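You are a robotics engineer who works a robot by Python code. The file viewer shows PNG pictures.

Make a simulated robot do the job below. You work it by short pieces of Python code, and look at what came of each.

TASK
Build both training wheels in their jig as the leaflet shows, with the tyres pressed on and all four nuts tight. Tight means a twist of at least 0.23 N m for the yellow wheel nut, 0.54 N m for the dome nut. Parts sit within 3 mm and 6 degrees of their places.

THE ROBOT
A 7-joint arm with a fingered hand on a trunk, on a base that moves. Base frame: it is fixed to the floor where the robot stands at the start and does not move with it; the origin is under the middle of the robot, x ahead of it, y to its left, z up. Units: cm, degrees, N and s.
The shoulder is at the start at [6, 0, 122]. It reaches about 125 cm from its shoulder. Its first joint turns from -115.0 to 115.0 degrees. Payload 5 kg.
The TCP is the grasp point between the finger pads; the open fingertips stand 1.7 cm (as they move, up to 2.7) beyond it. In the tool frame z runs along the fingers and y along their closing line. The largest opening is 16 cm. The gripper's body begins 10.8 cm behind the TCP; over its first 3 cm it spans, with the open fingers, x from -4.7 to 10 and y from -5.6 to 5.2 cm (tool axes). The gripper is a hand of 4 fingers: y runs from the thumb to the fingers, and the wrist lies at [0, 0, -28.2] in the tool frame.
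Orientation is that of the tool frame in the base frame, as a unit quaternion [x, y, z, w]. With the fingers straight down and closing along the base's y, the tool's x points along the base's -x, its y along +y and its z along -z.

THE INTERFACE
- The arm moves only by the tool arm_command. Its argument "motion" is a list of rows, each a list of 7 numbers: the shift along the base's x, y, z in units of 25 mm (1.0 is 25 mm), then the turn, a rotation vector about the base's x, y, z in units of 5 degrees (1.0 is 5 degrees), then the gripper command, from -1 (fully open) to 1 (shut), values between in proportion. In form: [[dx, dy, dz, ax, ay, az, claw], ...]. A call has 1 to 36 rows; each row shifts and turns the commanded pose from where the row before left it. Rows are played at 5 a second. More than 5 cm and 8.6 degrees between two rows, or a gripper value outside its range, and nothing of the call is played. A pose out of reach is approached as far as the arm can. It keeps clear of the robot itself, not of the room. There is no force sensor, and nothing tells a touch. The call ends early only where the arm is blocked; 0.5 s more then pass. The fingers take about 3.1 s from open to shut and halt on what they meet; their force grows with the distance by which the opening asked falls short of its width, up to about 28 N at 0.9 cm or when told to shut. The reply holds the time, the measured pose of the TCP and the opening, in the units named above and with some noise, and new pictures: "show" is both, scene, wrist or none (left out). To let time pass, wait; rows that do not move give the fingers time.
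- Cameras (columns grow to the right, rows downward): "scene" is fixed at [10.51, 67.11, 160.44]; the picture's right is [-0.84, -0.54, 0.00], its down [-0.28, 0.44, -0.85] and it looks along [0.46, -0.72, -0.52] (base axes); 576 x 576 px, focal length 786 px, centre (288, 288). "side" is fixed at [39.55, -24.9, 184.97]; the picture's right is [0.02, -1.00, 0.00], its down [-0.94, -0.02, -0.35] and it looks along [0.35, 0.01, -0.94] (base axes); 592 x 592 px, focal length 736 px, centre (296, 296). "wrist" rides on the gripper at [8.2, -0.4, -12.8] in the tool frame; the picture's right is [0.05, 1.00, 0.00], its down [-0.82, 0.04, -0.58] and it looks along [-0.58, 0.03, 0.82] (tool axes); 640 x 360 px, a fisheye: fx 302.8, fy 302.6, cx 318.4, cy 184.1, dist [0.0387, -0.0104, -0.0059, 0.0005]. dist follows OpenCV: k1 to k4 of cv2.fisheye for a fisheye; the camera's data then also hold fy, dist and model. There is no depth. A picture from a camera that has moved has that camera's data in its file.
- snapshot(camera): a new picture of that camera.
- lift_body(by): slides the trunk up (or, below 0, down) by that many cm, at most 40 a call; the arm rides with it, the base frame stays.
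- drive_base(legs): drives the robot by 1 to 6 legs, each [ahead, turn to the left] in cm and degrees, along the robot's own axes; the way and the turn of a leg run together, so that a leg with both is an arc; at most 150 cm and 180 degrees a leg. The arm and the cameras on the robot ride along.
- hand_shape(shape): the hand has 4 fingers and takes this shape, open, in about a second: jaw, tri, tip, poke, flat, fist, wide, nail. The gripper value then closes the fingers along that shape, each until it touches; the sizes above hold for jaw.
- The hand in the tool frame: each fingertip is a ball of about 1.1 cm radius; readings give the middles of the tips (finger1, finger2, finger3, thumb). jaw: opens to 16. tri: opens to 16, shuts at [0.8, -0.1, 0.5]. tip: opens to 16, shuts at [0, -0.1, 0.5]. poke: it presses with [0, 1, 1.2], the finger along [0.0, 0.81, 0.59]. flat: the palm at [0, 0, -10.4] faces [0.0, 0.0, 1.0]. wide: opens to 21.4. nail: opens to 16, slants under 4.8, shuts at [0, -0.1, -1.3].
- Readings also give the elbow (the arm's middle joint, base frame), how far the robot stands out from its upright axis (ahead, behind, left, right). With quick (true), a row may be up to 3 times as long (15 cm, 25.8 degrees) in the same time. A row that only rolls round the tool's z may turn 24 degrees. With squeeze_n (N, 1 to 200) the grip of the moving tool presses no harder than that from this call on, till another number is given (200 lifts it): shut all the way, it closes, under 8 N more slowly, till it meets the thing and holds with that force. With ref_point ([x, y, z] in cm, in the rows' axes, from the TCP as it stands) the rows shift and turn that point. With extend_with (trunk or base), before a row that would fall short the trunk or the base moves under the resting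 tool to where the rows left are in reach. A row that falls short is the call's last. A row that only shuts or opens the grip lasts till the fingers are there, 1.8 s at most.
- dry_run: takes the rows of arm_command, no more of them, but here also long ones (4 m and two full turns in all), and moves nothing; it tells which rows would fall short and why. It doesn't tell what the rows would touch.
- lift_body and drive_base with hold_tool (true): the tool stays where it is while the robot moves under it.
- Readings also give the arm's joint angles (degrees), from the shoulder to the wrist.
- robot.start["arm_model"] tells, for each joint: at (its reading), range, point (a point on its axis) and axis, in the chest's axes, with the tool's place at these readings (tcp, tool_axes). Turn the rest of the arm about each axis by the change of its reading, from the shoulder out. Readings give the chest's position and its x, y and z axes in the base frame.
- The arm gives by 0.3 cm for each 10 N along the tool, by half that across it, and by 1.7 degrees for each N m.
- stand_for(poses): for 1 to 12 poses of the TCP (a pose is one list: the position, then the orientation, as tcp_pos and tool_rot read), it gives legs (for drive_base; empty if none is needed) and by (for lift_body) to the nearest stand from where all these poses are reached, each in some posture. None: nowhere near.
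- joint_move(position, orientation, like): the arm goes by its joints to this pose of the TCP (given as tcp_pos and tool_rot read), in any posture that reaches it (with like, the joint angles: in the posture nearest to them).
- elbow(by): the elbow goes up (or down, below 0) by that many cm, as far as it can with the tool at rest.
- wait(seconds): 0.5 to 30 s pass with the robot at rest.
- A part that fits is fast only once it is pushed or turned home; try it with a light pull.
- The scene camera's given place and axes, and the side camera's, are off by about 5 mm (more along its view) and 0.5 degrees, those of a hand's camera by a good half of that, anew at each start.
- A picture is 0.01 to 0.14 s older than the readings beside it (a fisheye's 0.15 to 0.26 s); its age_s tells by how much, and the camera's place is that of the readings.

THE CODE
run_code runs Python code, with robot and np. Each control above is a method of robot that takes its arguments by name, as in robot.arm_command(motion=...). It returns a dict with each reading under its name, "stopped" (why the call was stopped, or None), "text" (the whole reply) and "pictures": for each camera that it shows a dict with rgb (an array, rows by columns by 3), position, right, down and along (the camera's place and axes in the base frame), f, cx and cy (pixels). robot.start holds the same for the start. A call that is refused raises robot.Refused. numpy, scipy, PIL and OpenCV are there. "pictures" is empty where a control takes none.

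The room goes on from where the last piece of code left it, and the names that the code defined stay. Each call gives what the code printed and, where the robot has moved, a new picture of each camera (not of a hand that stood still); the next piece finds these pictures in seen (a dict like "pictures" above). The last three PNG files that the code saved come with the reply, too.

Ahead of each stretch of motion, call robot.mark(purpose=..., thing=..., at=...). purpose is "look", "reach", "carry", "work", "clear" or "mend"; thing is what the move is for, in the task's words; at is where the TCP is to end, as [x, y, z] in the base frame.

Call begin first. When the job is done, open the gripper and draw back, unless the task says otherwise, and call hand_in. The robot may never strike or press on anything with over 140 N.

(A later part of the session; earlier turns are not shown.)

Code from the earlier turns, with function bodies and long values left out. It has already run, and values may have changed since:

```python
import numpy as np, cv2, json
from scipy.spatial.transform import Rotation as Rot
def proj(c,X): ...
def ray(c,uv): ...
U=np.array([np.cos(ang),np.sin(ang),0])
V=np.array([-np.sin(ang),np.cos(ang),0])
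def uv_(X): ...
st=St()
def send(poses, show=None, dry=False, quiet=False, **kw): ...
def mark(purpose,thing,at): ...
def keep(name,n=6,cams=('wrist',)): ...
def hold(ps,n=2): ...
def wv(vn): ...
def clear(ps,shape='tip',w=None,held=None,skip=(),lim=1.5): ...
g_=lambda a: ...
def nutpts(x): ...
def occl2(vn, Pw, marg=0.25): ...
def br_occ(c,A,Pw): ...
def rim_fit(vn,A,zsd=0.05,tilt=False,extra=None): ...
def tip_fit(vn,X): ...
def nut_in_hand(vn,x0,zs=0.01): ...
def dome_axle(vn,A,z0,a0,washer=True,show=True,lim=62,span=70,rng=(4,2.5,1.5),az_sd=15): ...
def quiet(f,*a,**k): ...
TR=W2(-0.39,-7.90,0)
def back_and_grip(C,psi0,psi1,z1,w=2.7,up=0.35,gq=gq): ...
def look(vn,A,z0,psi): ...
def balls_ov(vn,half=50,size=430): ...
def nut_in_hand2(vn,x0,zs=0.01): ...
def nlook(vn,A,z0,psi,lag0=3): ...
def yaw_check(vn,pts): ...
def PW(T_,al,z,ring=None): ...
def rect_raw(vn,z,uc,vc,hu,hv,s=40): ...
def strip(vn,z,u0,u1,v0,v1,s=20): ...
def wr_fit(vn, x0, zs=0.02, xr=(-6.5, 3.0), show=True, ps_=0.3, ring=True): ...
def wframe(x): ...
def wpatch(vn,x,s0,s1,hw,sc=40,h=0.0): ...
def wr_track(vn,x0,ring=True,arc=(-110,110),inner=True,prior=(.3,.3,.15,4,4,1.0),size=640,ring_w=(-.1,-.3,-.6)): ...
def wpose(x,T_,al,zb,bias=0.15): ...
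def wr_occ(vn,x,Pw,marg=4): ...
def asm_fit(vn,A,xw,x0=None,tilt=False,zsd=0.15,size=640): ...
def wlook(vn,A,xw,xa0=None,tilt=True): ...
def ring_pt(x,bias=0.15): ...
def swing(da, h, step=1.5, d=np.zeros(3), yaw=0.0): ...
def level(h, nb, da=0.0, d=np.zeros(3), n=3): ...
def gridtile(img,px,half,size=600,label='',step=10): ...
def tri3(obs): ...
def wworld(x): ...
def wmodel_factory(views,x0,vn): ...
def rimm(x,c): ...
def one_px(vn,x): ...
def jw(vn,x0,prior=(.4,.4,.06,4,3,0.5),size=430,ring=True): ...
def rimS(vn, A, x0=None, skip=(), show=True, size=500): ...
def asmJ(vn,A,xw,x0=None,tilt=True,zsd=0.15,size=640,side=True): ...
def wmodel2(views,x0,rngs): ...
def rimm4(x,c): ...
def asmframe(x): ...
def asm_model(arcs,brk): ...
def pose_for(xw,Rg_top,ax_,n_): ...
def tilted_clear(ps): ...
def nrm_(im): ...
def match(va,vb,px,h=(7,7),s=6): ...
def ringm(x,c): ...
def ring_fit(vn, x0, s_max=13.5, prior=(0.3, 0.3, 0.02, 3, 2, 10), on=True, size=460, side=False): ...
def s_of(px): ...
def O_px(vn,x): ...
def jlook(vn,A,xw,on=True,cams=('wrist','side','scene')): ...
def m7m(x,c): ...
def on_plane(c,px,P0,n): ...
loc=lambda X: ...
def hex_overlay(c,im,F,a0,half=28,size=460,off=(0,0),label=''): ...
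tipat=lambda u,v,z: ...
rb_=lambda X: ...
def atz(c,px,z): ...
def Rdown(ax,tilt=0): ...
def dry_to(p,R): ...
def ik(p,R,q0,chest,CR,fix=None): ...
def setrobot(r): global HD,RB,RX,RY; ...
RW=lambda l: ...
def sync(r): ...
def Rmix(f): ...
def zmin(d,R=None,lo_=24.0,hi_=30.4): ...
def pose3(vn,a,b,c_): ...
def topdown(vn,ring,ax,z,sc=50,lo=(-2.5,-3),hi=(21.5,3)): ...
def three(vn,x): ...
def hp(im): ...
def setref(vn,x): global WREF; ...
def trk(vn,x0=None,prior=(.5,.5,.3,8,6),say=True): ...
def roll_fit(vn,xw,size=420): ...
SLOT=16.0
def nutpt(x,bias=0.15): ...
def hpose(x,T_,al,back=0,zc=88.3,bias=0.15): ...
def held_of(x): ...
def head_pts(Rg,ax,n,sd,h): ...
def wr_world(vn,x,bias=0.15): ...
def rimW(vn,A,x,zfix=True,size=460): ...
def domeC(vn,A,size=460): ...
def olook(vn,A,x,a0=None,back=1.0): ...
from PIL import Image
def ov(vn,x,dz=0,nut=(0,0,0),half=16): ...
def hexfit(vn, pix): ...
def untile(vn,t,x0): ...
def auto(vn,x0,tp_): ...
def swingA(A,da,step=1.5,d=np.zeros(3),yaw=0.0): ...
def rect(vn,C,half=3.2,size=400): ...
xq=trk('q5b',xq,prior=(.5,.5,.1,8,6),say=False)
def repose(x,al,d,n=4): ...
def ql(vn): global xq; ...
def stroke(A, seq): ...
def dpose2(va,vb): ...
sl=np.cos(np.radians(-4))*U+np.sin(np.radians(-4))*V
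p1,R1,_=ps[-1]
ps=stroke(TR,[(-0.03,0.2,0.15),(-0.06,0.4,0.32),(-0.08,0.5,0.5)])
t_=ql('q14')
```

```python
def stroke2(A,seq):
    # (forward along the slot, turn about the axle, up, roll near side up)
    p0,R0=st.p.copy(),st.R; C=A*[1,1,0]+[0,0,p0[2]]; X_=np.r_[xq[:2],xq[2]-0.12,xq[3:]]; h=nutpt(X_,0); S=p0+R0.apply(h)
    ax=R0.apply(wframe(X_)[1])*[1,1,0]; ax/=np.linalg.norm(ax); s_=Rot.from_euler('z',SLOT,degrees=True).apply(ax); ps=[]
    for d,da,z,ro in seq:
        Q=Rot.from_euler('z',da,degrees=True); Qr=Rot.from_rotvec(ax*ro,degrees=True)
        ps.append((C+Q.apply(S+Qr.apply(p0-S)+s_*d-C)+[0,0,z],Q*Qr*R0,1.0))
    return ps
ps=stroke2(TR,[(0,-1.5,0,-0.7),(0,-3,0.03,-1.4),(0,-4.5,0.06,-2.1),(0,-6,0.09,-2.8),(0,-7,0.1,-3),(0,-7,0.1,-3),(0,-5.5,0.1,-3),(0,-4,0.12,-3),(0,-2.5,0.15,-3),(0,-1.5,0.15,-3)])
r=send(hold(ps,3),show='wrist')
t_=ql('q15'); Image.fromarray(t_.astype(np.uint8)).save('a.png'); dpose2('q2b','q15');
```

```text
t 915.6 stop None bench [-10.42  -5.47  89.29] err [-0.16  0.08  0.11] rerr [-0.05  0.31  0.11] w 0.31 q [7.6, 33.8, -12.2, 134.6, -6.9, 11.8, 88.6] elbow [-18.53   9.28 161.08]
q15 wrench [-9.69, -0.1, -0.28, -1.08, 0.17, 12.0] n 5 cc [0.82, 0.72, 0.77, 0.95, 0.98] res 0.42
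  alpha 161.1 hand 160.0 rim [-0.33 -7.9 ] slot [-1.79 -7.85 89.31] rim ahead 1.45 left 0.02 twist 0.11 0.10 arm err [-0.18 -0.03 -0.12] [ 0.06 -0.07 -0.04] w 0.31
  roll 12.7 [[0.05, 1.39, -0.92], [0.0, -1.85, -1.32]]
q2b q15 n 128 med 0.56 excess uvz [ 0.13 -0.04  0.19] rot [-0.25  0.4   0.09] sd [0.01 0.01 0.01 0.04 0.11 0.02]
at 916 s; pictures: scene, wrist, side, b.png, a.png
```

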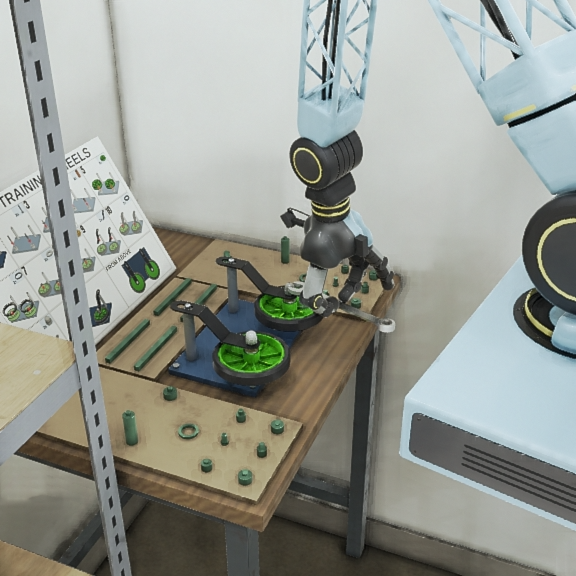

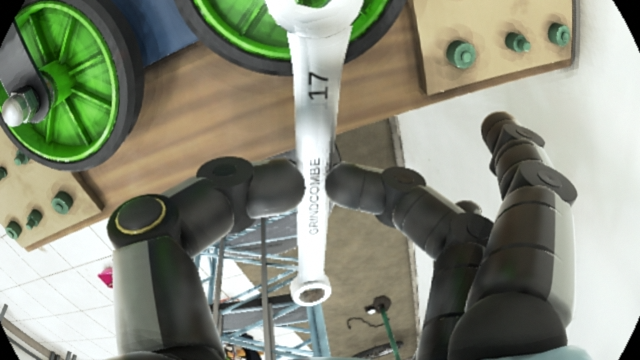

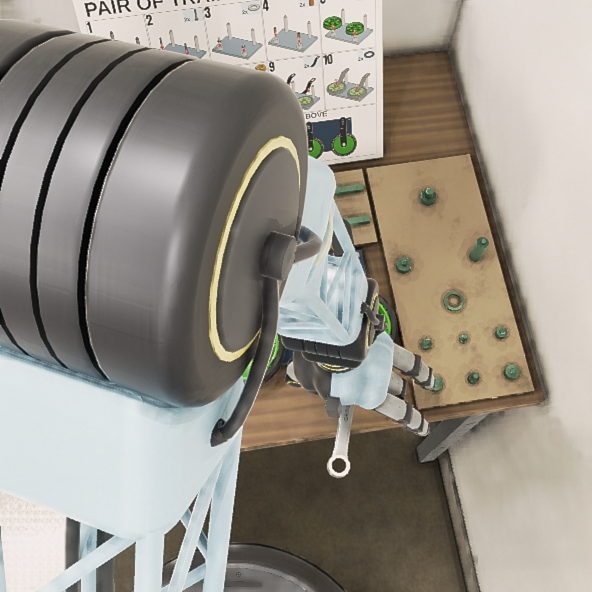

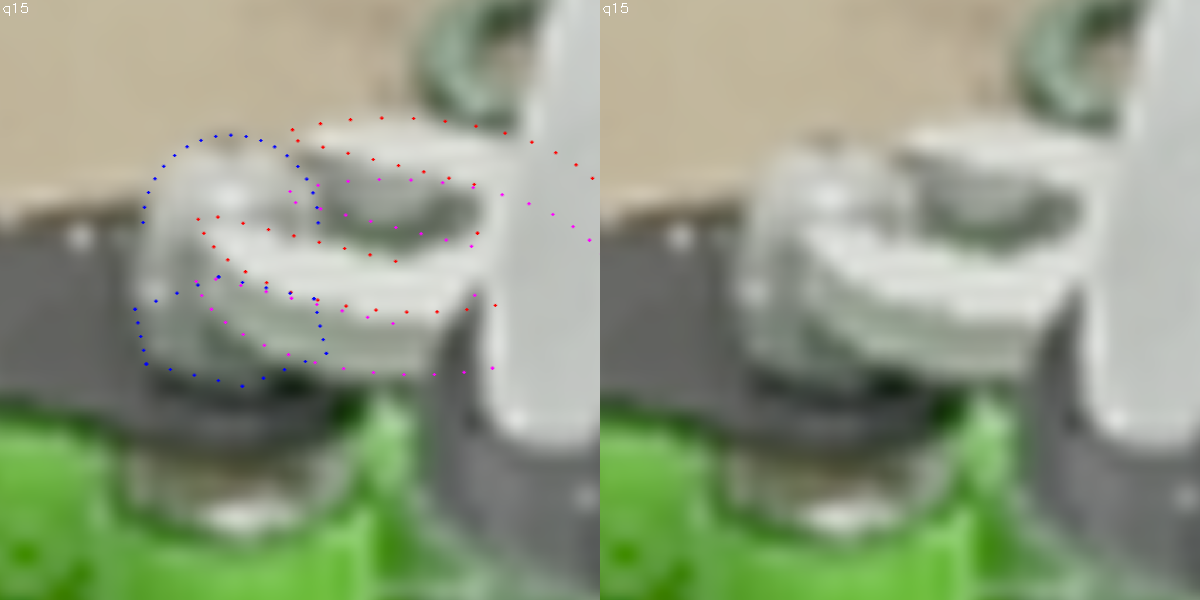

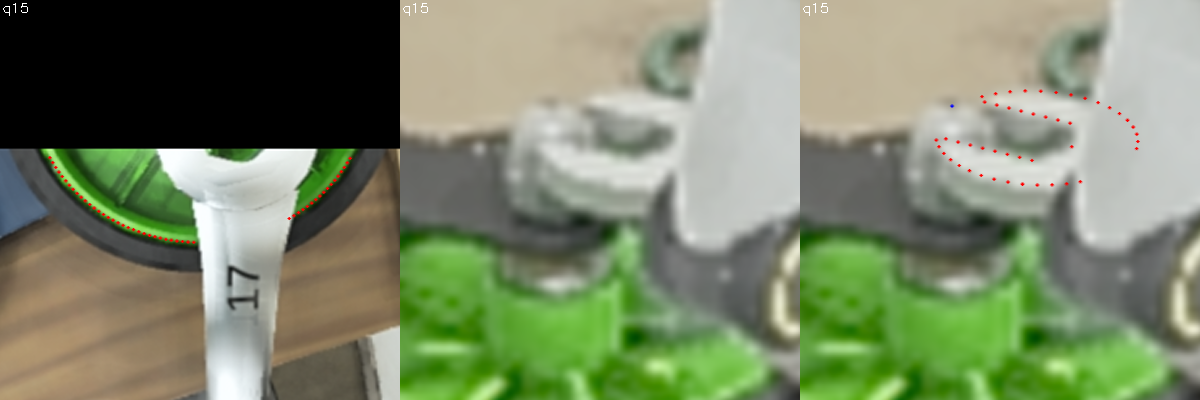

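```python
xq[5]=12.2
X_=np.r_[xq[:2],xq[2]-0.12,xq[3:]]
sl=np.cos(np.radians(-4.5))*U+np.sin(np.radians(-4.5))*V
ps=repose(xq,159.5,np.array([0,0,0.45])+0.15*sl,4)
p1,R1,_=ps[-1]
ps+=[(p1+sl*d+[0,0,z],R1,1.0) for d,z in ((0.35,0.02),(0.7,0.0),(0.95,-0.05),(1.1,-0.1))]
mark('work','right dome nut',ps[-1][0]+[0,0,-1.2])
low=[(ps[-1][0]+[0,0,-1.3],R1,1.0)]
print(clear(ps+low,'nail',0.5,None,()))
print(send(ps,dry=True))
r=send(hold(ps,3),show='wrist')
t_=ql('q16'); Image.fromarray(t_.astype(np.uint8)).save('a.png')
```

```text
[]
every row is in reach
fingertips at the last pose, as now bent (base frame): [[64.6, -41.1, 90.9], [63.3, -32.4, 90.5], [58.7, -39.9, 90.8], [64.0, -29.3, 90.2]]
t 917.9 stop None bench [-9.11 -5.55 89.41] err [-0.14 -0.1  -0.02] rerr [ 0.15  0.06 -0.25] w 0.34 q [-1.4, 35.2, -18.9, 133.8, -6.5, 11.6, 93.7] elbow [-16.12  13.46 160.28]
q16 wrench [-9.68, -0.1, -0.31, -1.06, -0.75, 12.2] n 5 cc [0.82, 0.76, 0.73, 0.93, 0.98] res 0.36
  alpha 159.4 hand 158.4 rim [-0.32 -8.07] slot [-0.54 -8.15 89.74] rim ahead 0.21 left 0.10 twist -0.25 -0.14 arm err [-0.11  0.12  0.04] [0.07 0.1  0.17] w 0.34
  roll 11.9 [[0.04, 1.23, -0.98], [0.0, -1.85, -1.32]]
at 918 s; pictures: scene, wrist, side, b.png, a.png
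```

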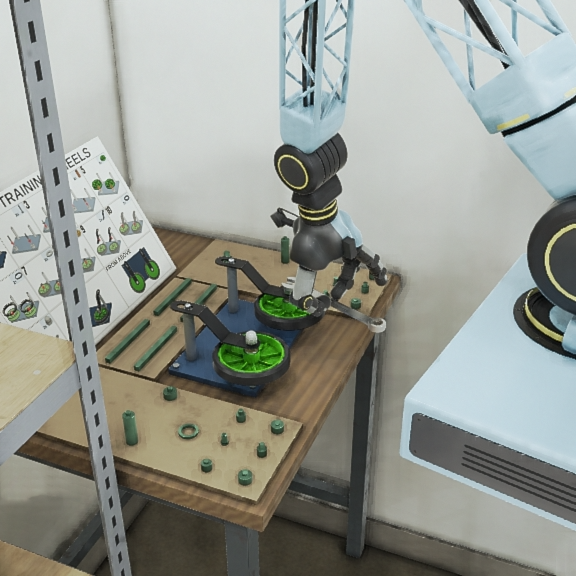

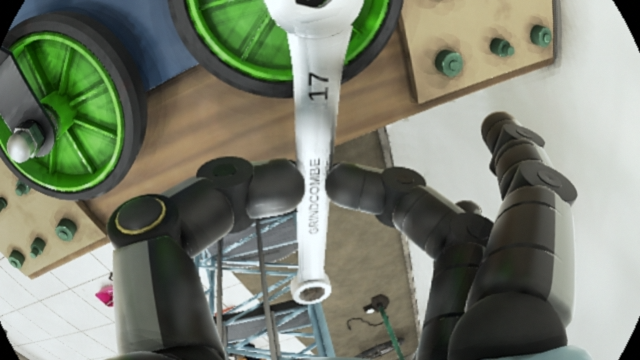

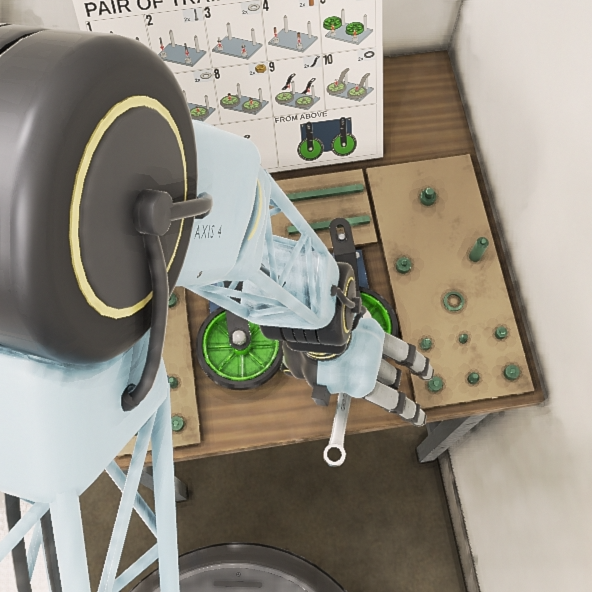

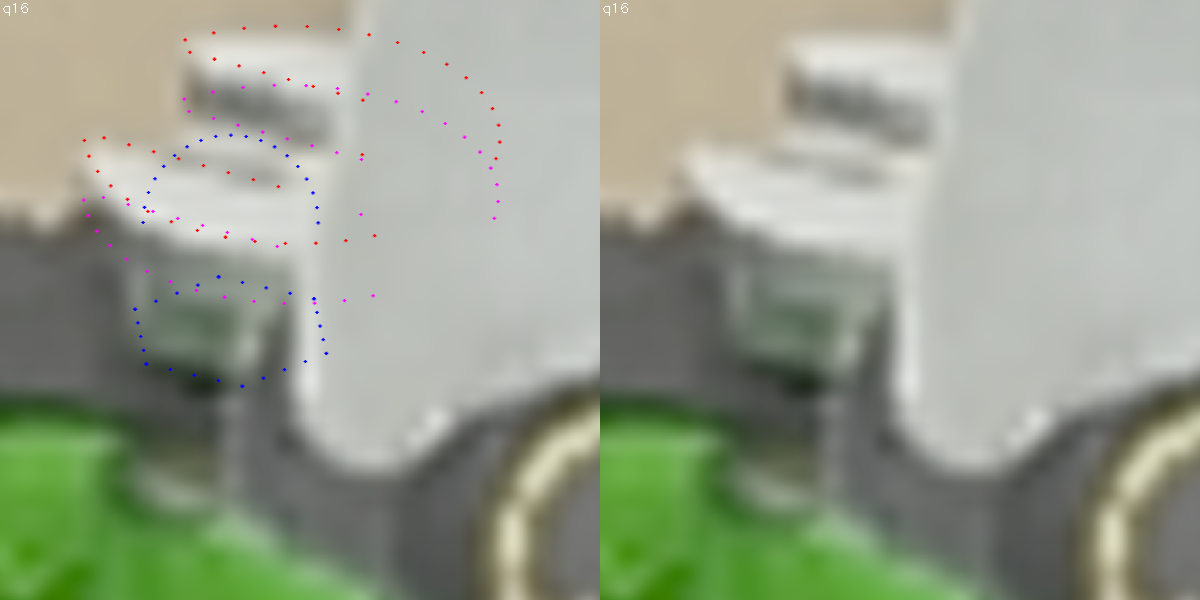

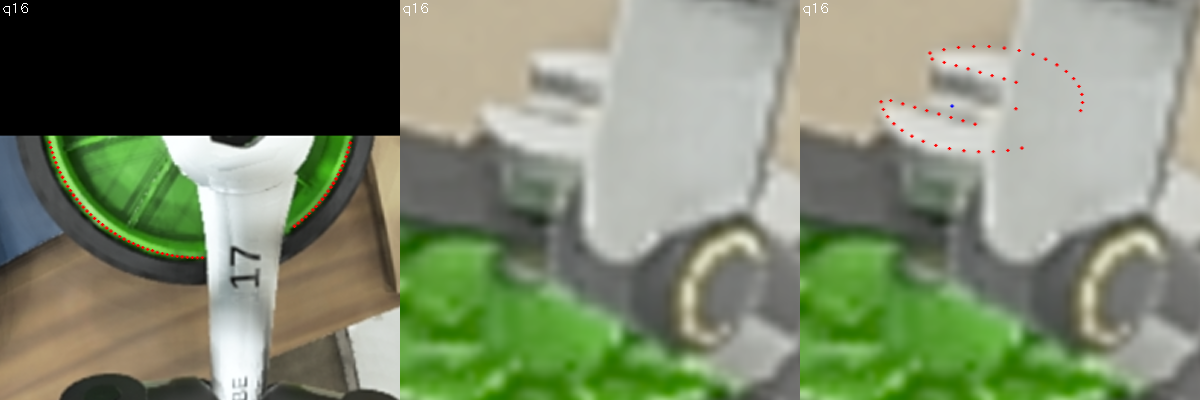

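```python
ps=[(st.p+0.12*V*f-0.05*sl*f+[0,0,-z],st.R,1.0) for f,z in ((0.6,0.05),(1,0.2),(1,0.4),(1,0.6),(1,0.8))]
r=send(hold(ps,3),show='wrist')
t_=ql('q17'); Image.fromarray(t_.astype(np.uint8)).save('a.png')
```

```text
t 919.6 stop None bench [-9.2  -5.26 88.62] err [-0.2   0.05 -0.01] rerr [ 0.08  0.14 -0.15] w 0.37 q [-1.5, 36.2, -18.7, 133.8, -6.2, 10.6, 93.8] elbow [-15.82  13.12 159.33]
q17 wrench [-9.66, -0.13, -0.36, -0.76, -2.43, 12.2] n 5 cc [0.82, 0.75, 0.8, 0.96, 0.98] res 0.46
  alpha 159.6 hand 158.4 rim [-0.41 -7.88] slot [-0.58 -7.81 89.24] rim ahead 0.17 left -0.05 twist -0.15 -0.14 arm err [-0.21 -0.01  0.01] [-0.1   0.01 -0.04] w 0.37
  roll 11.2 [[0.04, 1.23, -0.98], [-0.04, -1.87, -1.24]]
at 920 s; pictures: scene, wrist, side, b.png, a.png
```

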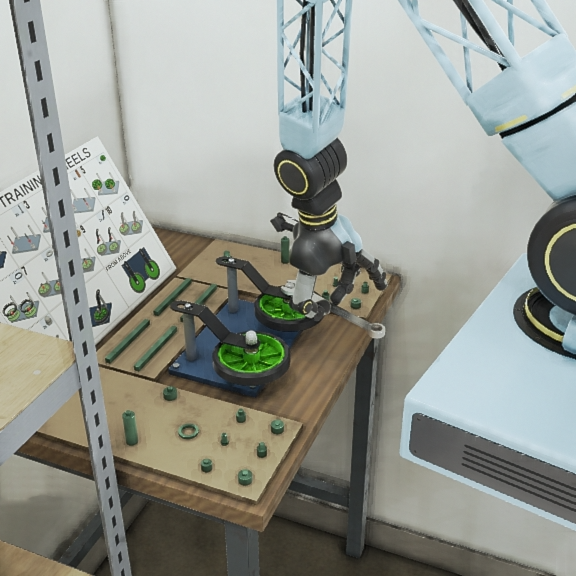

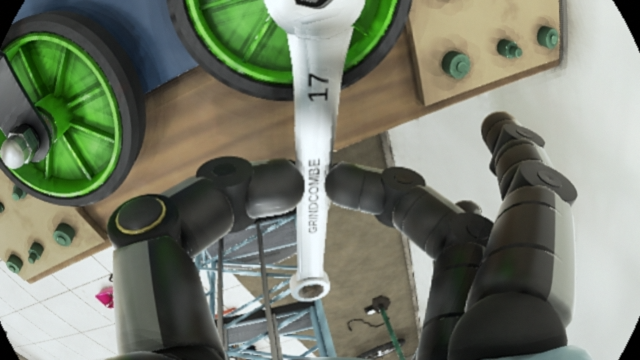

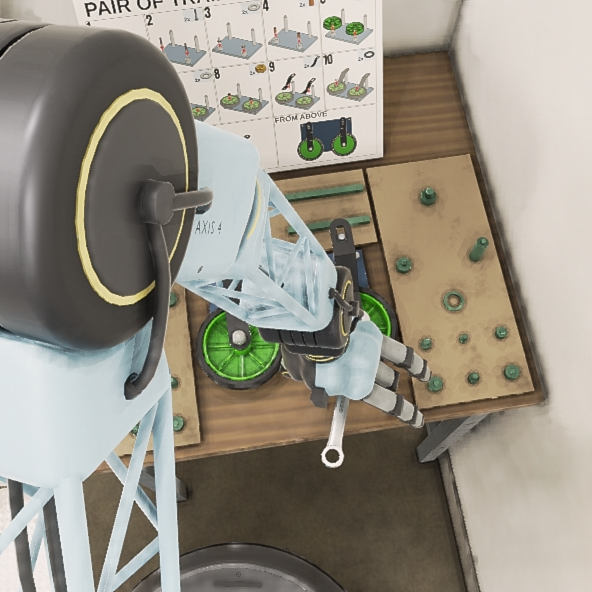

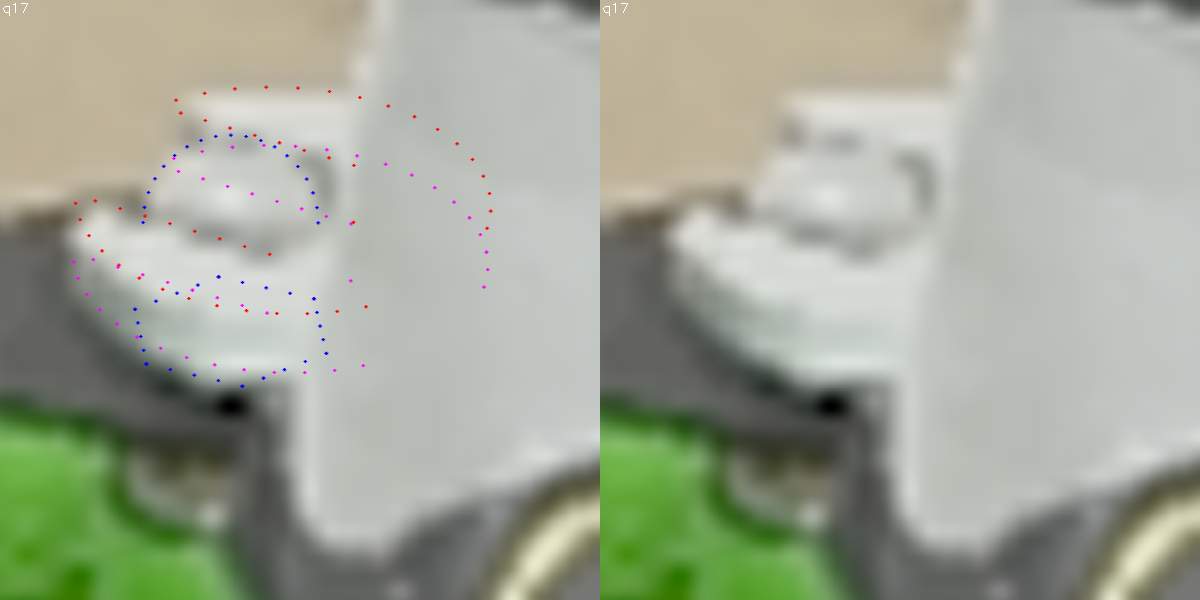

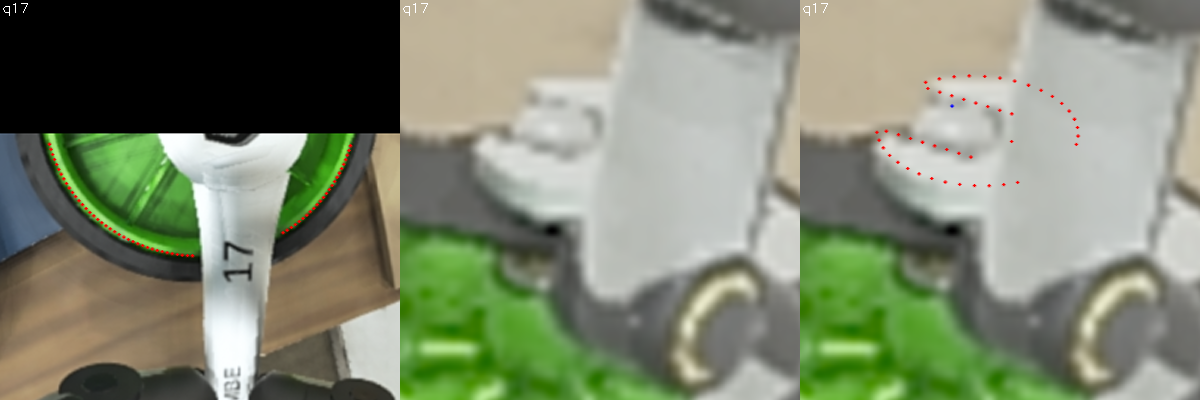

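```python
keep('q17b',24,('wrist','scene'))
c,im=wv('q17b'); X_=np.r_[xq[:2],xq[2]-0.12,xq[3:]]; W_=wr_world('q17b',X_,0)
def crop(im,x0,x1,y0,y1,s): return cv2.resize(im[y0:y1,x0:x1],None,fx=s,fy=s,interpolation=cv2.INTER_CUBIC)
s=16; a=crop(g_(im),278,352,0,22,s); b=a.copy(); raw=crop(np.clip(im.astype(float)*2.2,0,255).astype(np.uint8),278,352,0,22,s)
Cr,_=quiet(rimW,'q17b',TR,xq)
def put(b,q,col):
    for u_,v_ in q: cv2.circle(b,(int((u_-278+0.5)*s),int((v_+0.5)*s)),2,col,-1)
put(b,proj(c,head_pts(*W_,0.12)),(255,0,0))
th=np.radians(-3.5+60*np.arange(7)); P=Cr*[1,1,0]+0.975*(np.outer(np.cos(th),U)+np.outer(np.sin(th),V))+[0,0,88.66]
put(b,proj(c,np.vstack([np.linspace(p,q,9) for p,q in zip(P[:-1],P[1:])])),(0,0,255))
Image.fromarray(np.vstack([a,b,raw]).astype(np.uint8)).save('a.png'); print(uv_(Cr),uv_(c['pos']))
```

```text
[-0.41 -7.88 85.94] [ -0.22  -5.45 101.15]
at 920 s; pictures: a.png
```

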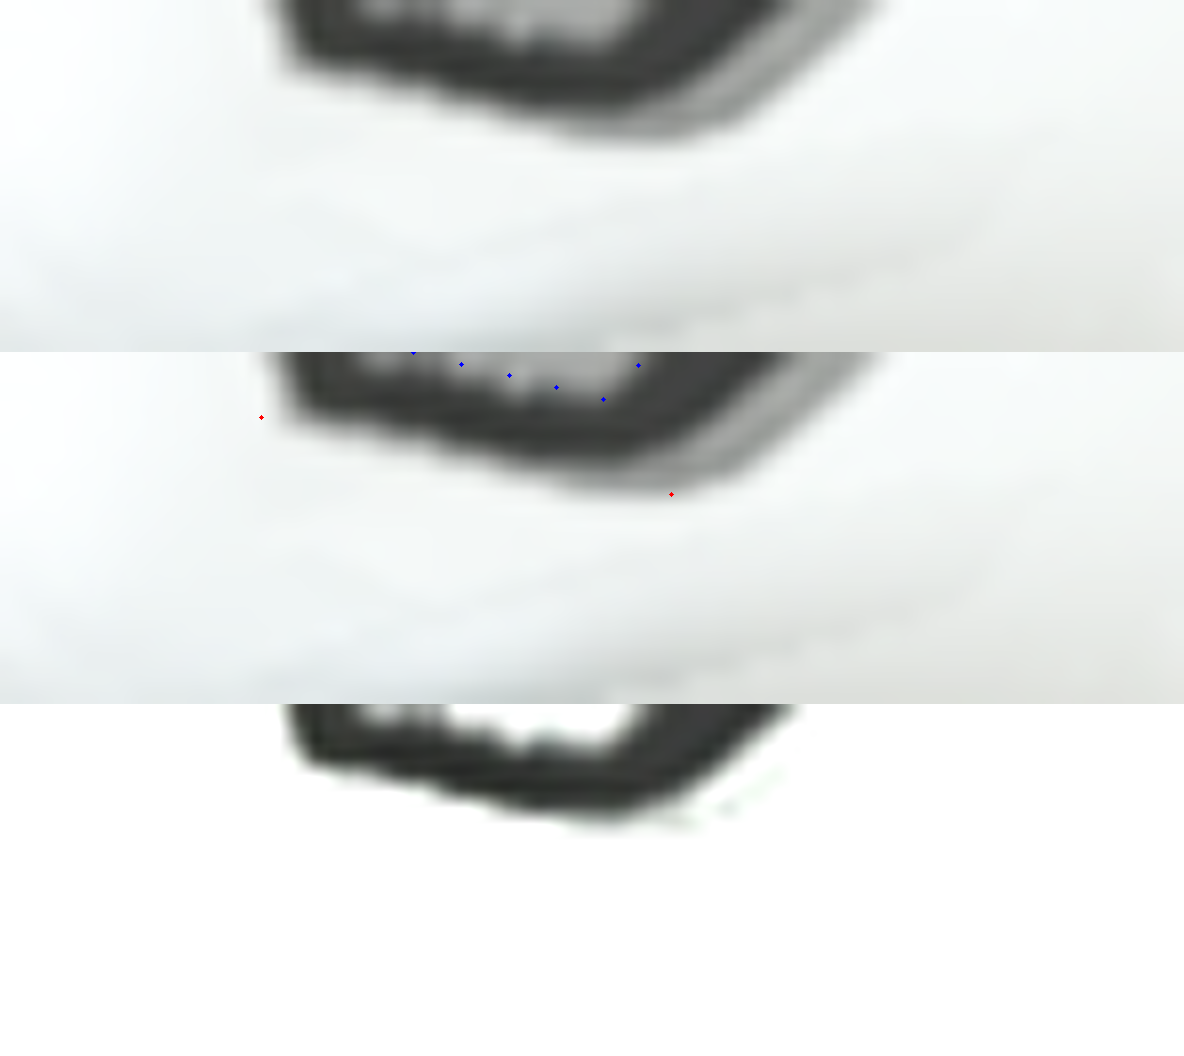

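```python
ps=stroke(TR,[(0,0.9*i,-0.02*i) for i in range(1,6)])
r=send(hold(ps,3),show='wrist')
def throat(vn):
    c,im=wv(vn); X_=np.r_[xq[:2],xq[2]-0.12,xq[3:]]; W_=wr_world(vn,X_,0); s=16
    return crop(g_(im),278,352,0,16,s)
t_=ql('q18'); Image.fromarray(np.vstack([throat('q17b'),throat('q18')]).astype(np.uint8)).save('a.png')
```

```text
t 921.4 stop None bench [-9.16 -5.92 88.51] err [ 0.    0.11 -0.02] rerr [ 0.16  0.17 -0.11] w 0.42 q [0.1, 36.3, -18.0, 134.1, -8.4, 9.3, 90.6] elbow [-15.81  12.48 159.62]
q18 wrench [-9.66, -0.2, -0.35, -0.84, -1.68, 12.2] n 5 cc [0.9, 0.71, 0.72, 0.97, 0.99] res 0.29
  alpha 164.1 hand 162.9 rim [-0.26 -7.87] slot [-0.36 -7.73 88.99] rim ahead 0.10 left -0.14 twist -0.10 -0.16 arm err [-0.02 -0.11  0.01] [ 0.07 -0.02  0.19] w 0.42
  roll 7.1 [[0.04, 1.23, -0.98], [-0.04, -1.87, -1.24]]
at 923 s; pictures: scene, wrist, side, b.png, a.png
```

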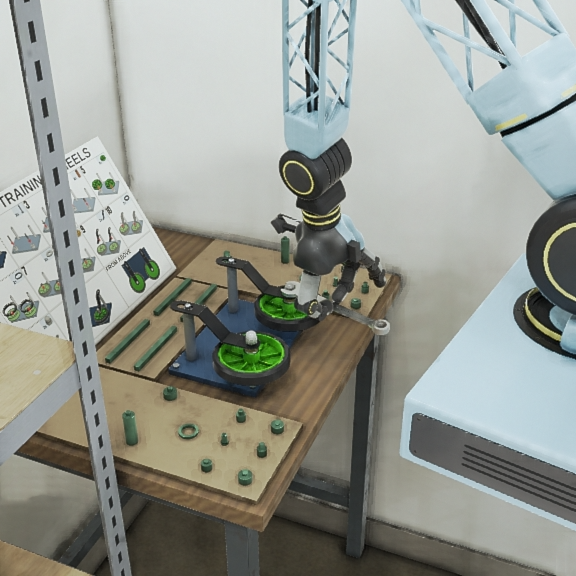

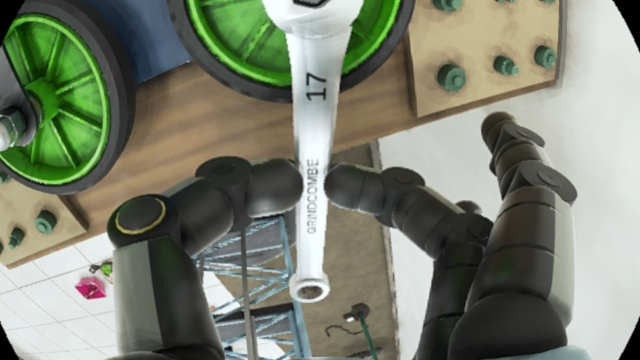

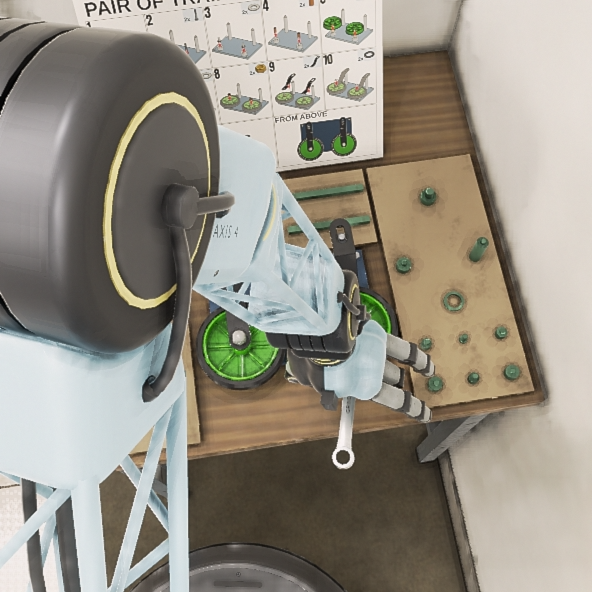

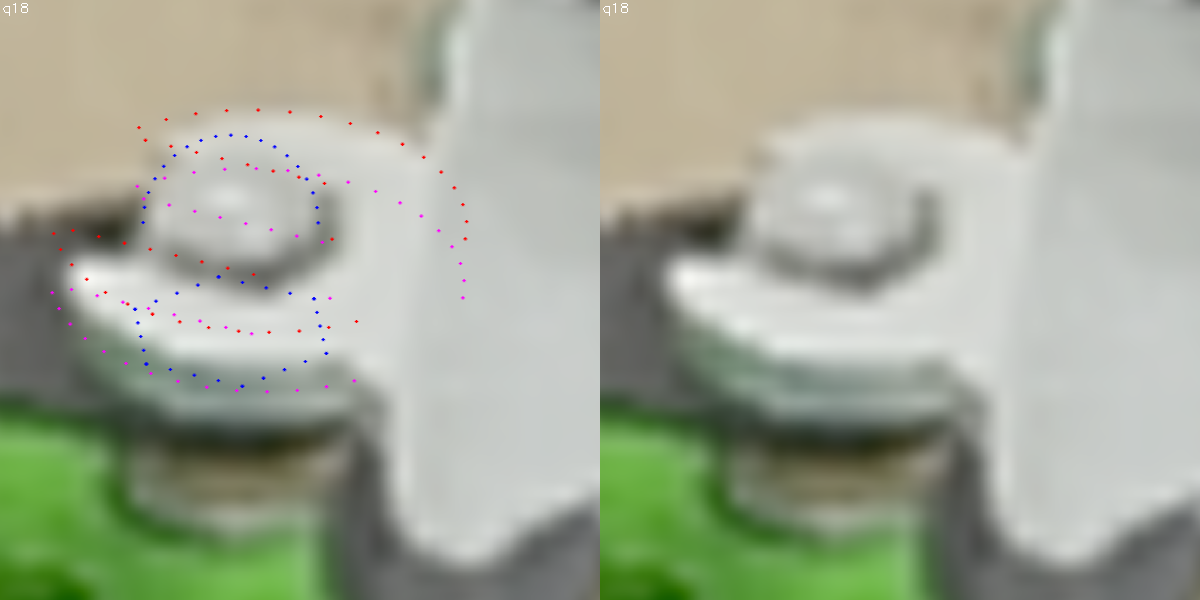

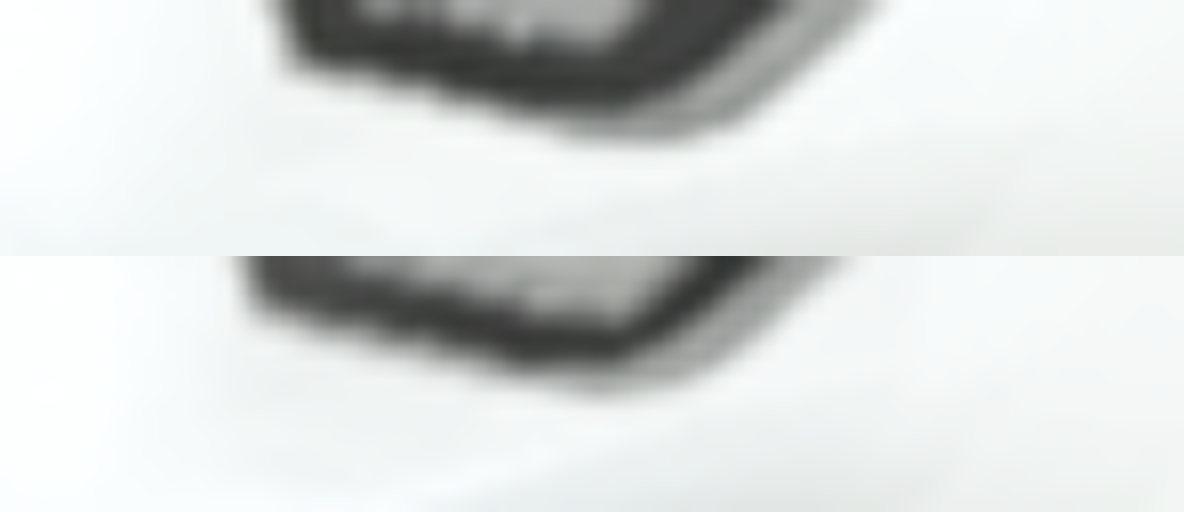

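```python
xq[5]=7.5
ps=stroke2(TR,[(-0.02*i,0,-0.025*i,0.85*i) for i in range(1,5)])
ps=[(p-0.17*V*min(1,(i+1)/3),R,g) for i,(p,R,g) in enumerate(ps)]
r=send(hold(ps,3),show='wrist')
t_=ql('q19'); Image.fromarray(np.vstack([throat('q18'),throat('q19')]).astype(np.uint8)).save('a.png')
```

```text
t 928.1 stop None bench [-9.47 -6.17 88.33] err [-0.21 -0.04 -0.07] rerr [-0.03  0.13 -0.06] w 0.46 q [6.9, 35.3, -12.7, 133.9, -7.9, 9.7, 87.4] elbow [-17.21   8.99 160.02]
q19 wrench [-9.66, -0.26, -0.34, -1.17, -1.99, 7.5] n 5 cc [0.92, 0.73, 0.79, 0.98, 0.99] res 0.10
  alpha 164.4 hand 162.9 rim [-0.46 -8.03] slot [-0.64 -7.9  88.85] rim ahead 0.18 left -0.13 twist -0.06 -0.01 arm err [-0.2   0.05  0.07] [ 0.04 -0.12  0.11] w 0.46
  roll 3.3 [[-0.01, 1.23, -1.09], [-0.06, -1.82, -1.18]]
at 928 s; pictures: scene, wrist, side, b.png, a.png
```

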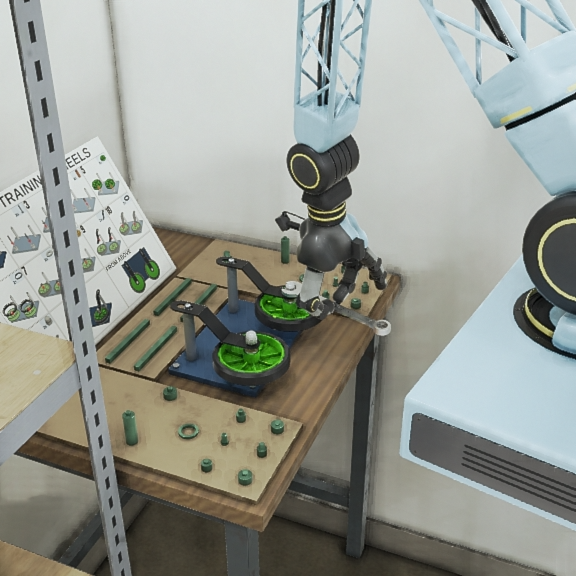

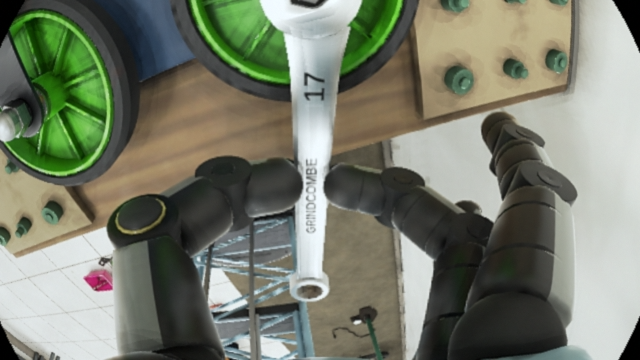

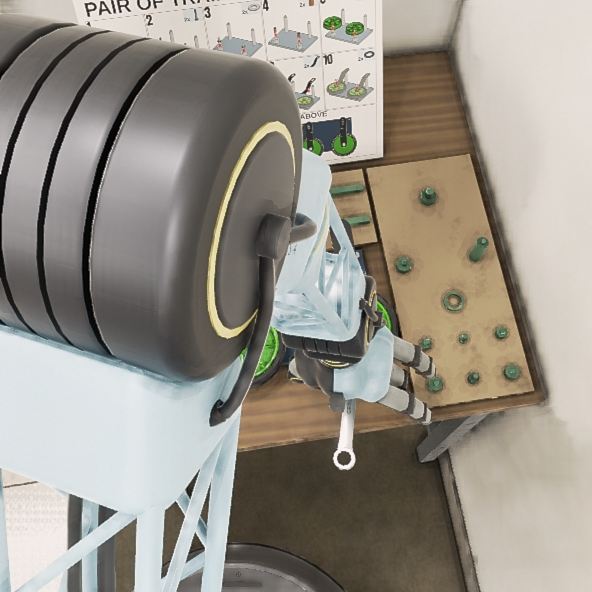

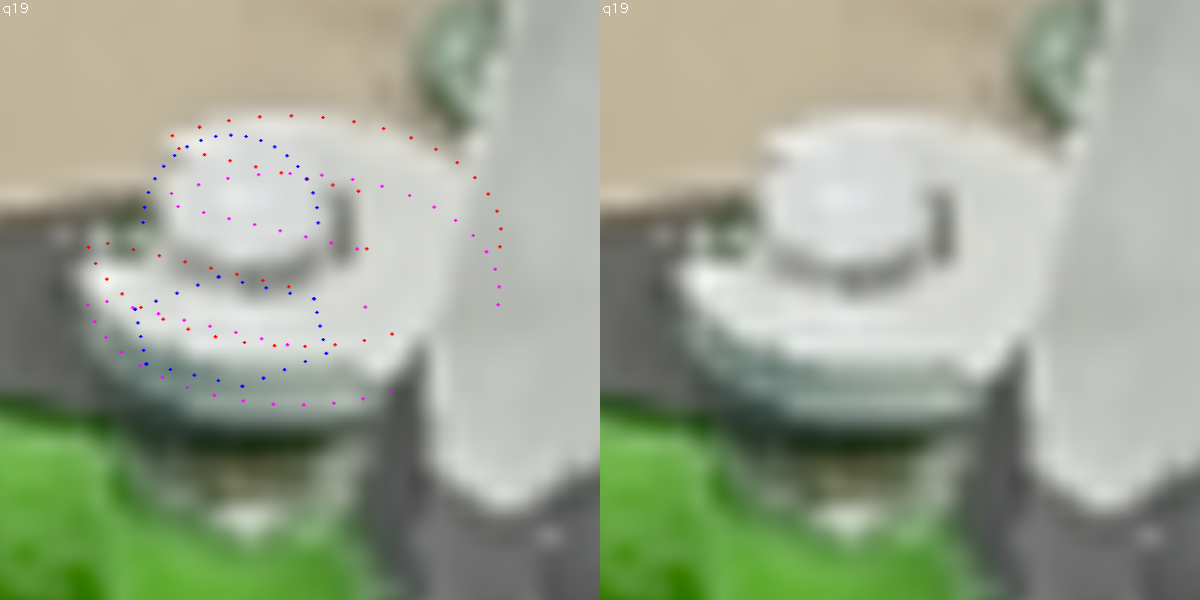

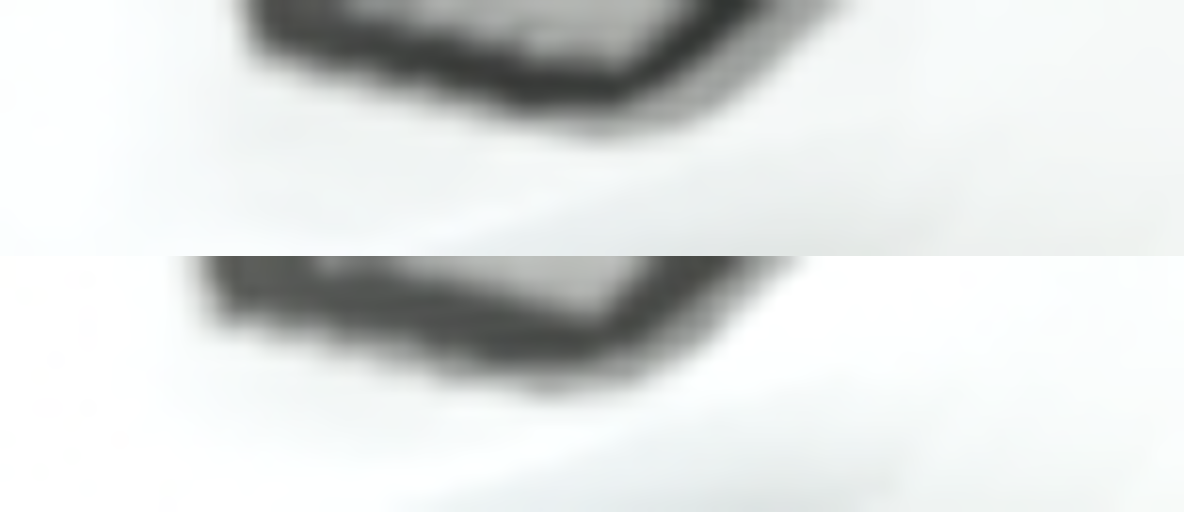

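```python
xq[5]=3.6
ps=stroke2(TR,[(0.02*i,0.7*i,-0.02*i,0.3*i) for i in range(1,6)])
r=send(hold(ps,3),show='wrist')
t_=ql('q20'); Image.fromarray(np.vstack([throat('q19'),throat('q20')]).astype(np.uint8)).save('a.png')
```

```text
t 929.9 stop None bench [-9.4  -6.56 88.3 ] err [-0.18  0.1   0.03] rerr [-0.03  0.24 -0.01] w 0.47 q [11.3, 35.0, -9.5, 133.6, -9.3, 9.7, 83.3] elbow [-18.26   6.94 160.26]
q20 wrench [-9.67, -0.29, -0.33, -1.21, -2.2, 3.6] n 5 cc [0.95, 0.7, 0.79, 0.98, 0.99] res 0.15
  alpha 167.9 hand 166.4 rim [-0.35 -7.85] slot [-0.49 -7.75 88.8 ] rim ahead 0.13 left -0.12 twist -0.01 0.07 arm err [-0.18 -0.09 -0.04] [ 0.11 -0.05  0.1 ] w 0.47
  roll 2.1 [[-0.01, 1.23, -1.09], [0.06, -2.01, -1.2]]
at 930 s; pictures: scene, wrist, side, b.png, a.png
```

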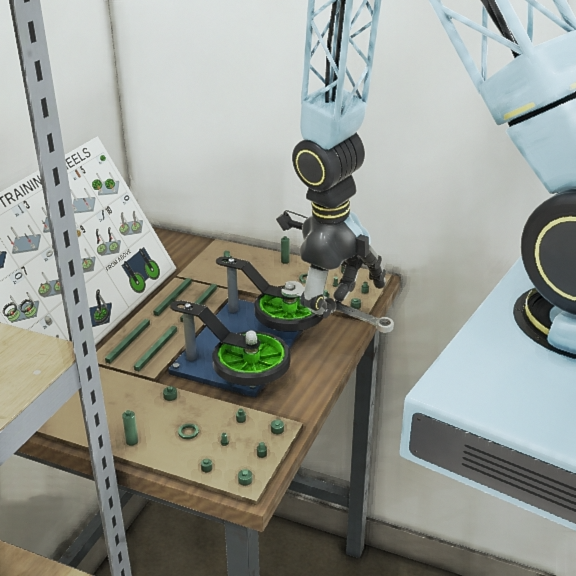

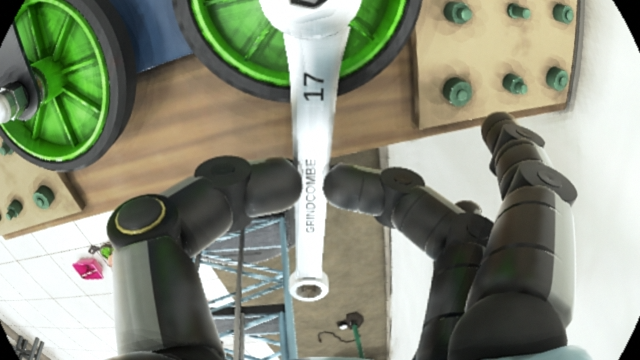

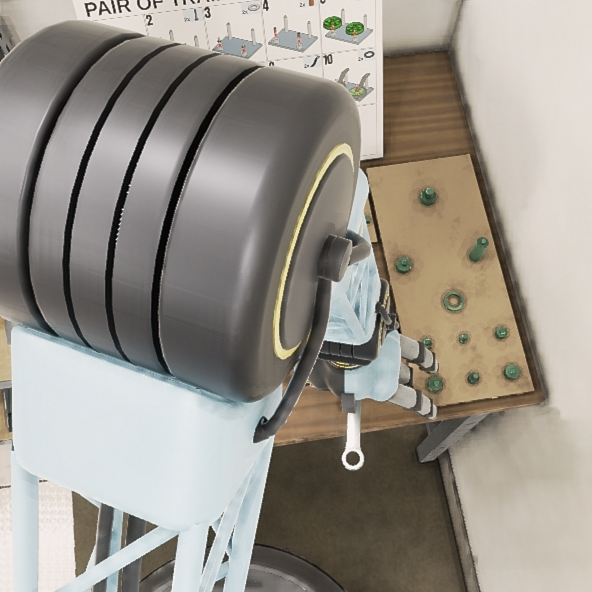

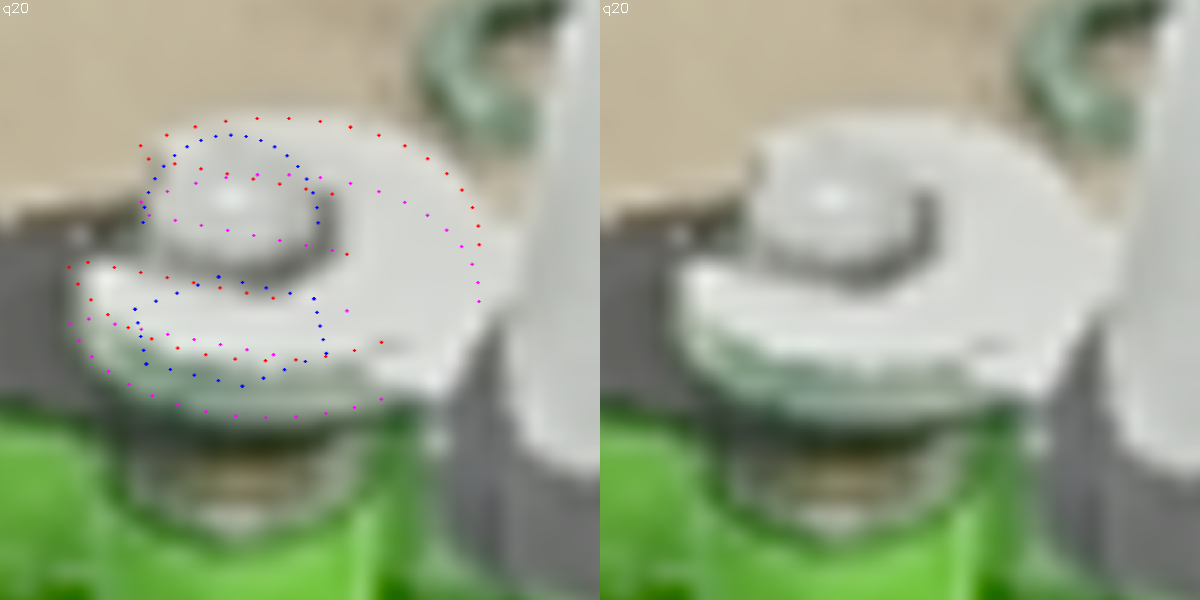

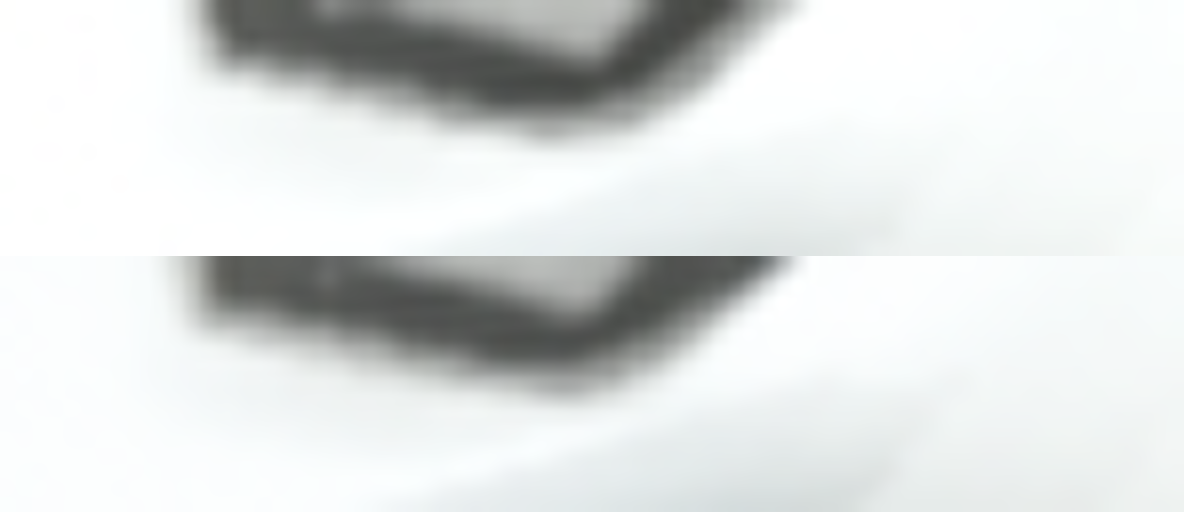

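```python
keep('q20b',24,('wrist','scene'))
def rectw(vn,z,half=1.0,size=400):
    c,im=wv(vn); C=c['pos']+ray(c,np.array([311.,2.]))*((z-c['pos'][2])/ray(c,np.array([311.,2.]))[2]); g=np.linspace(-half,half,size); uu,vv=np.meshgrid(g,g)
    P_=C+(-vv.ravel())[:,None]*U+(-uu.ravel())[:,None]*V; q=proj(c,P_).reshape(size,size,2).astype(np.float32)
    return cv2.putText(cv2.remap(g_(im),q[...,0],q[...,1],cv2.INTER_CUBIC),vn,(4,170),0,0.5,(255,0,0),1)[150:330]
ts=[rectw(v,88.69,1.0,600*1)[0:0] for v in ()]
def rw(vn):
    c,im=wv(vn); z=88.69; d=ray(c,np.array([311.,4.])); C=c['pos']+d*(z-c['pos'][2])/d[2]
    uu,vv=np.meshgrid(np.linspace(-1,1,600),np.linspace(-0.45,0.45,270)); P_=C+(-vv.ravel())[:,None]*U+(-uu.ravel())[:,None]*V
    q=proj(c,P_).reshape(270,600,2).astype(np.float32); return cv2.putText(cv2.remap(g_(im),q[...,0],q[...,1],cv2.INTER_CUBIC),vn,(4,260),0,0.5,(255,0,0),1)
Image.fromarray(np.vstack([np.hstack([rw('q17b'),rw('q18')]),np.hstack([rw('q19'),rw('q20b')])]).astype(np.uint8)).save('a.png')
def nut_edges(vn):
    c,im=wv(vn); g=cv2.cvtColor(im,cv2.COLOR_RGB2GRAY).astype(float); pts=[]
    for x in range(298,322):
        col=g[0:12,x]; j=np.argmin(col); lo=col[j]; hi=col[0]
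        if j>=2 and hi>lo+45:
            t=(hi+lo)/2; k=np.where(col[:j]>t)[0][-1]; y=k+(col[k]-t)/(col[k]-col[k+1]); d=ray(c,np.array([x,y])); pts.append(uv_(c['pos']+d*(88.66-c['pos'][2])/d[2])[:2])
    return np.array(pts)
for vn in ('q17b','q18','q19','q20b'):
    P=nut_edges(vn); k=np.argmin(P[:,0]); L=P[:k]; 
    if len(L)>3:
        a=np.polyfit(L[:,1],L[:,0],1)[0]; print(vn,'corner at',np.round(P[k],2),'left face -> nut angle %.1f'%(30-np.degrees(np.arctan(a))),len(L))
```

```text
q17b corner at [-1.36 -7.81] left face -> nut angle 3.7 13
q18 corner at [-1.21 -7.85] left face -> nut angle 5.1 16
q19 corner at [-1.46 -8.01] left face -> nut angle 3.5 11
q20b corner at [-1.29 -7.91] left face -> nut angle 7.5 12
at 930 s; pictures: a.png
```

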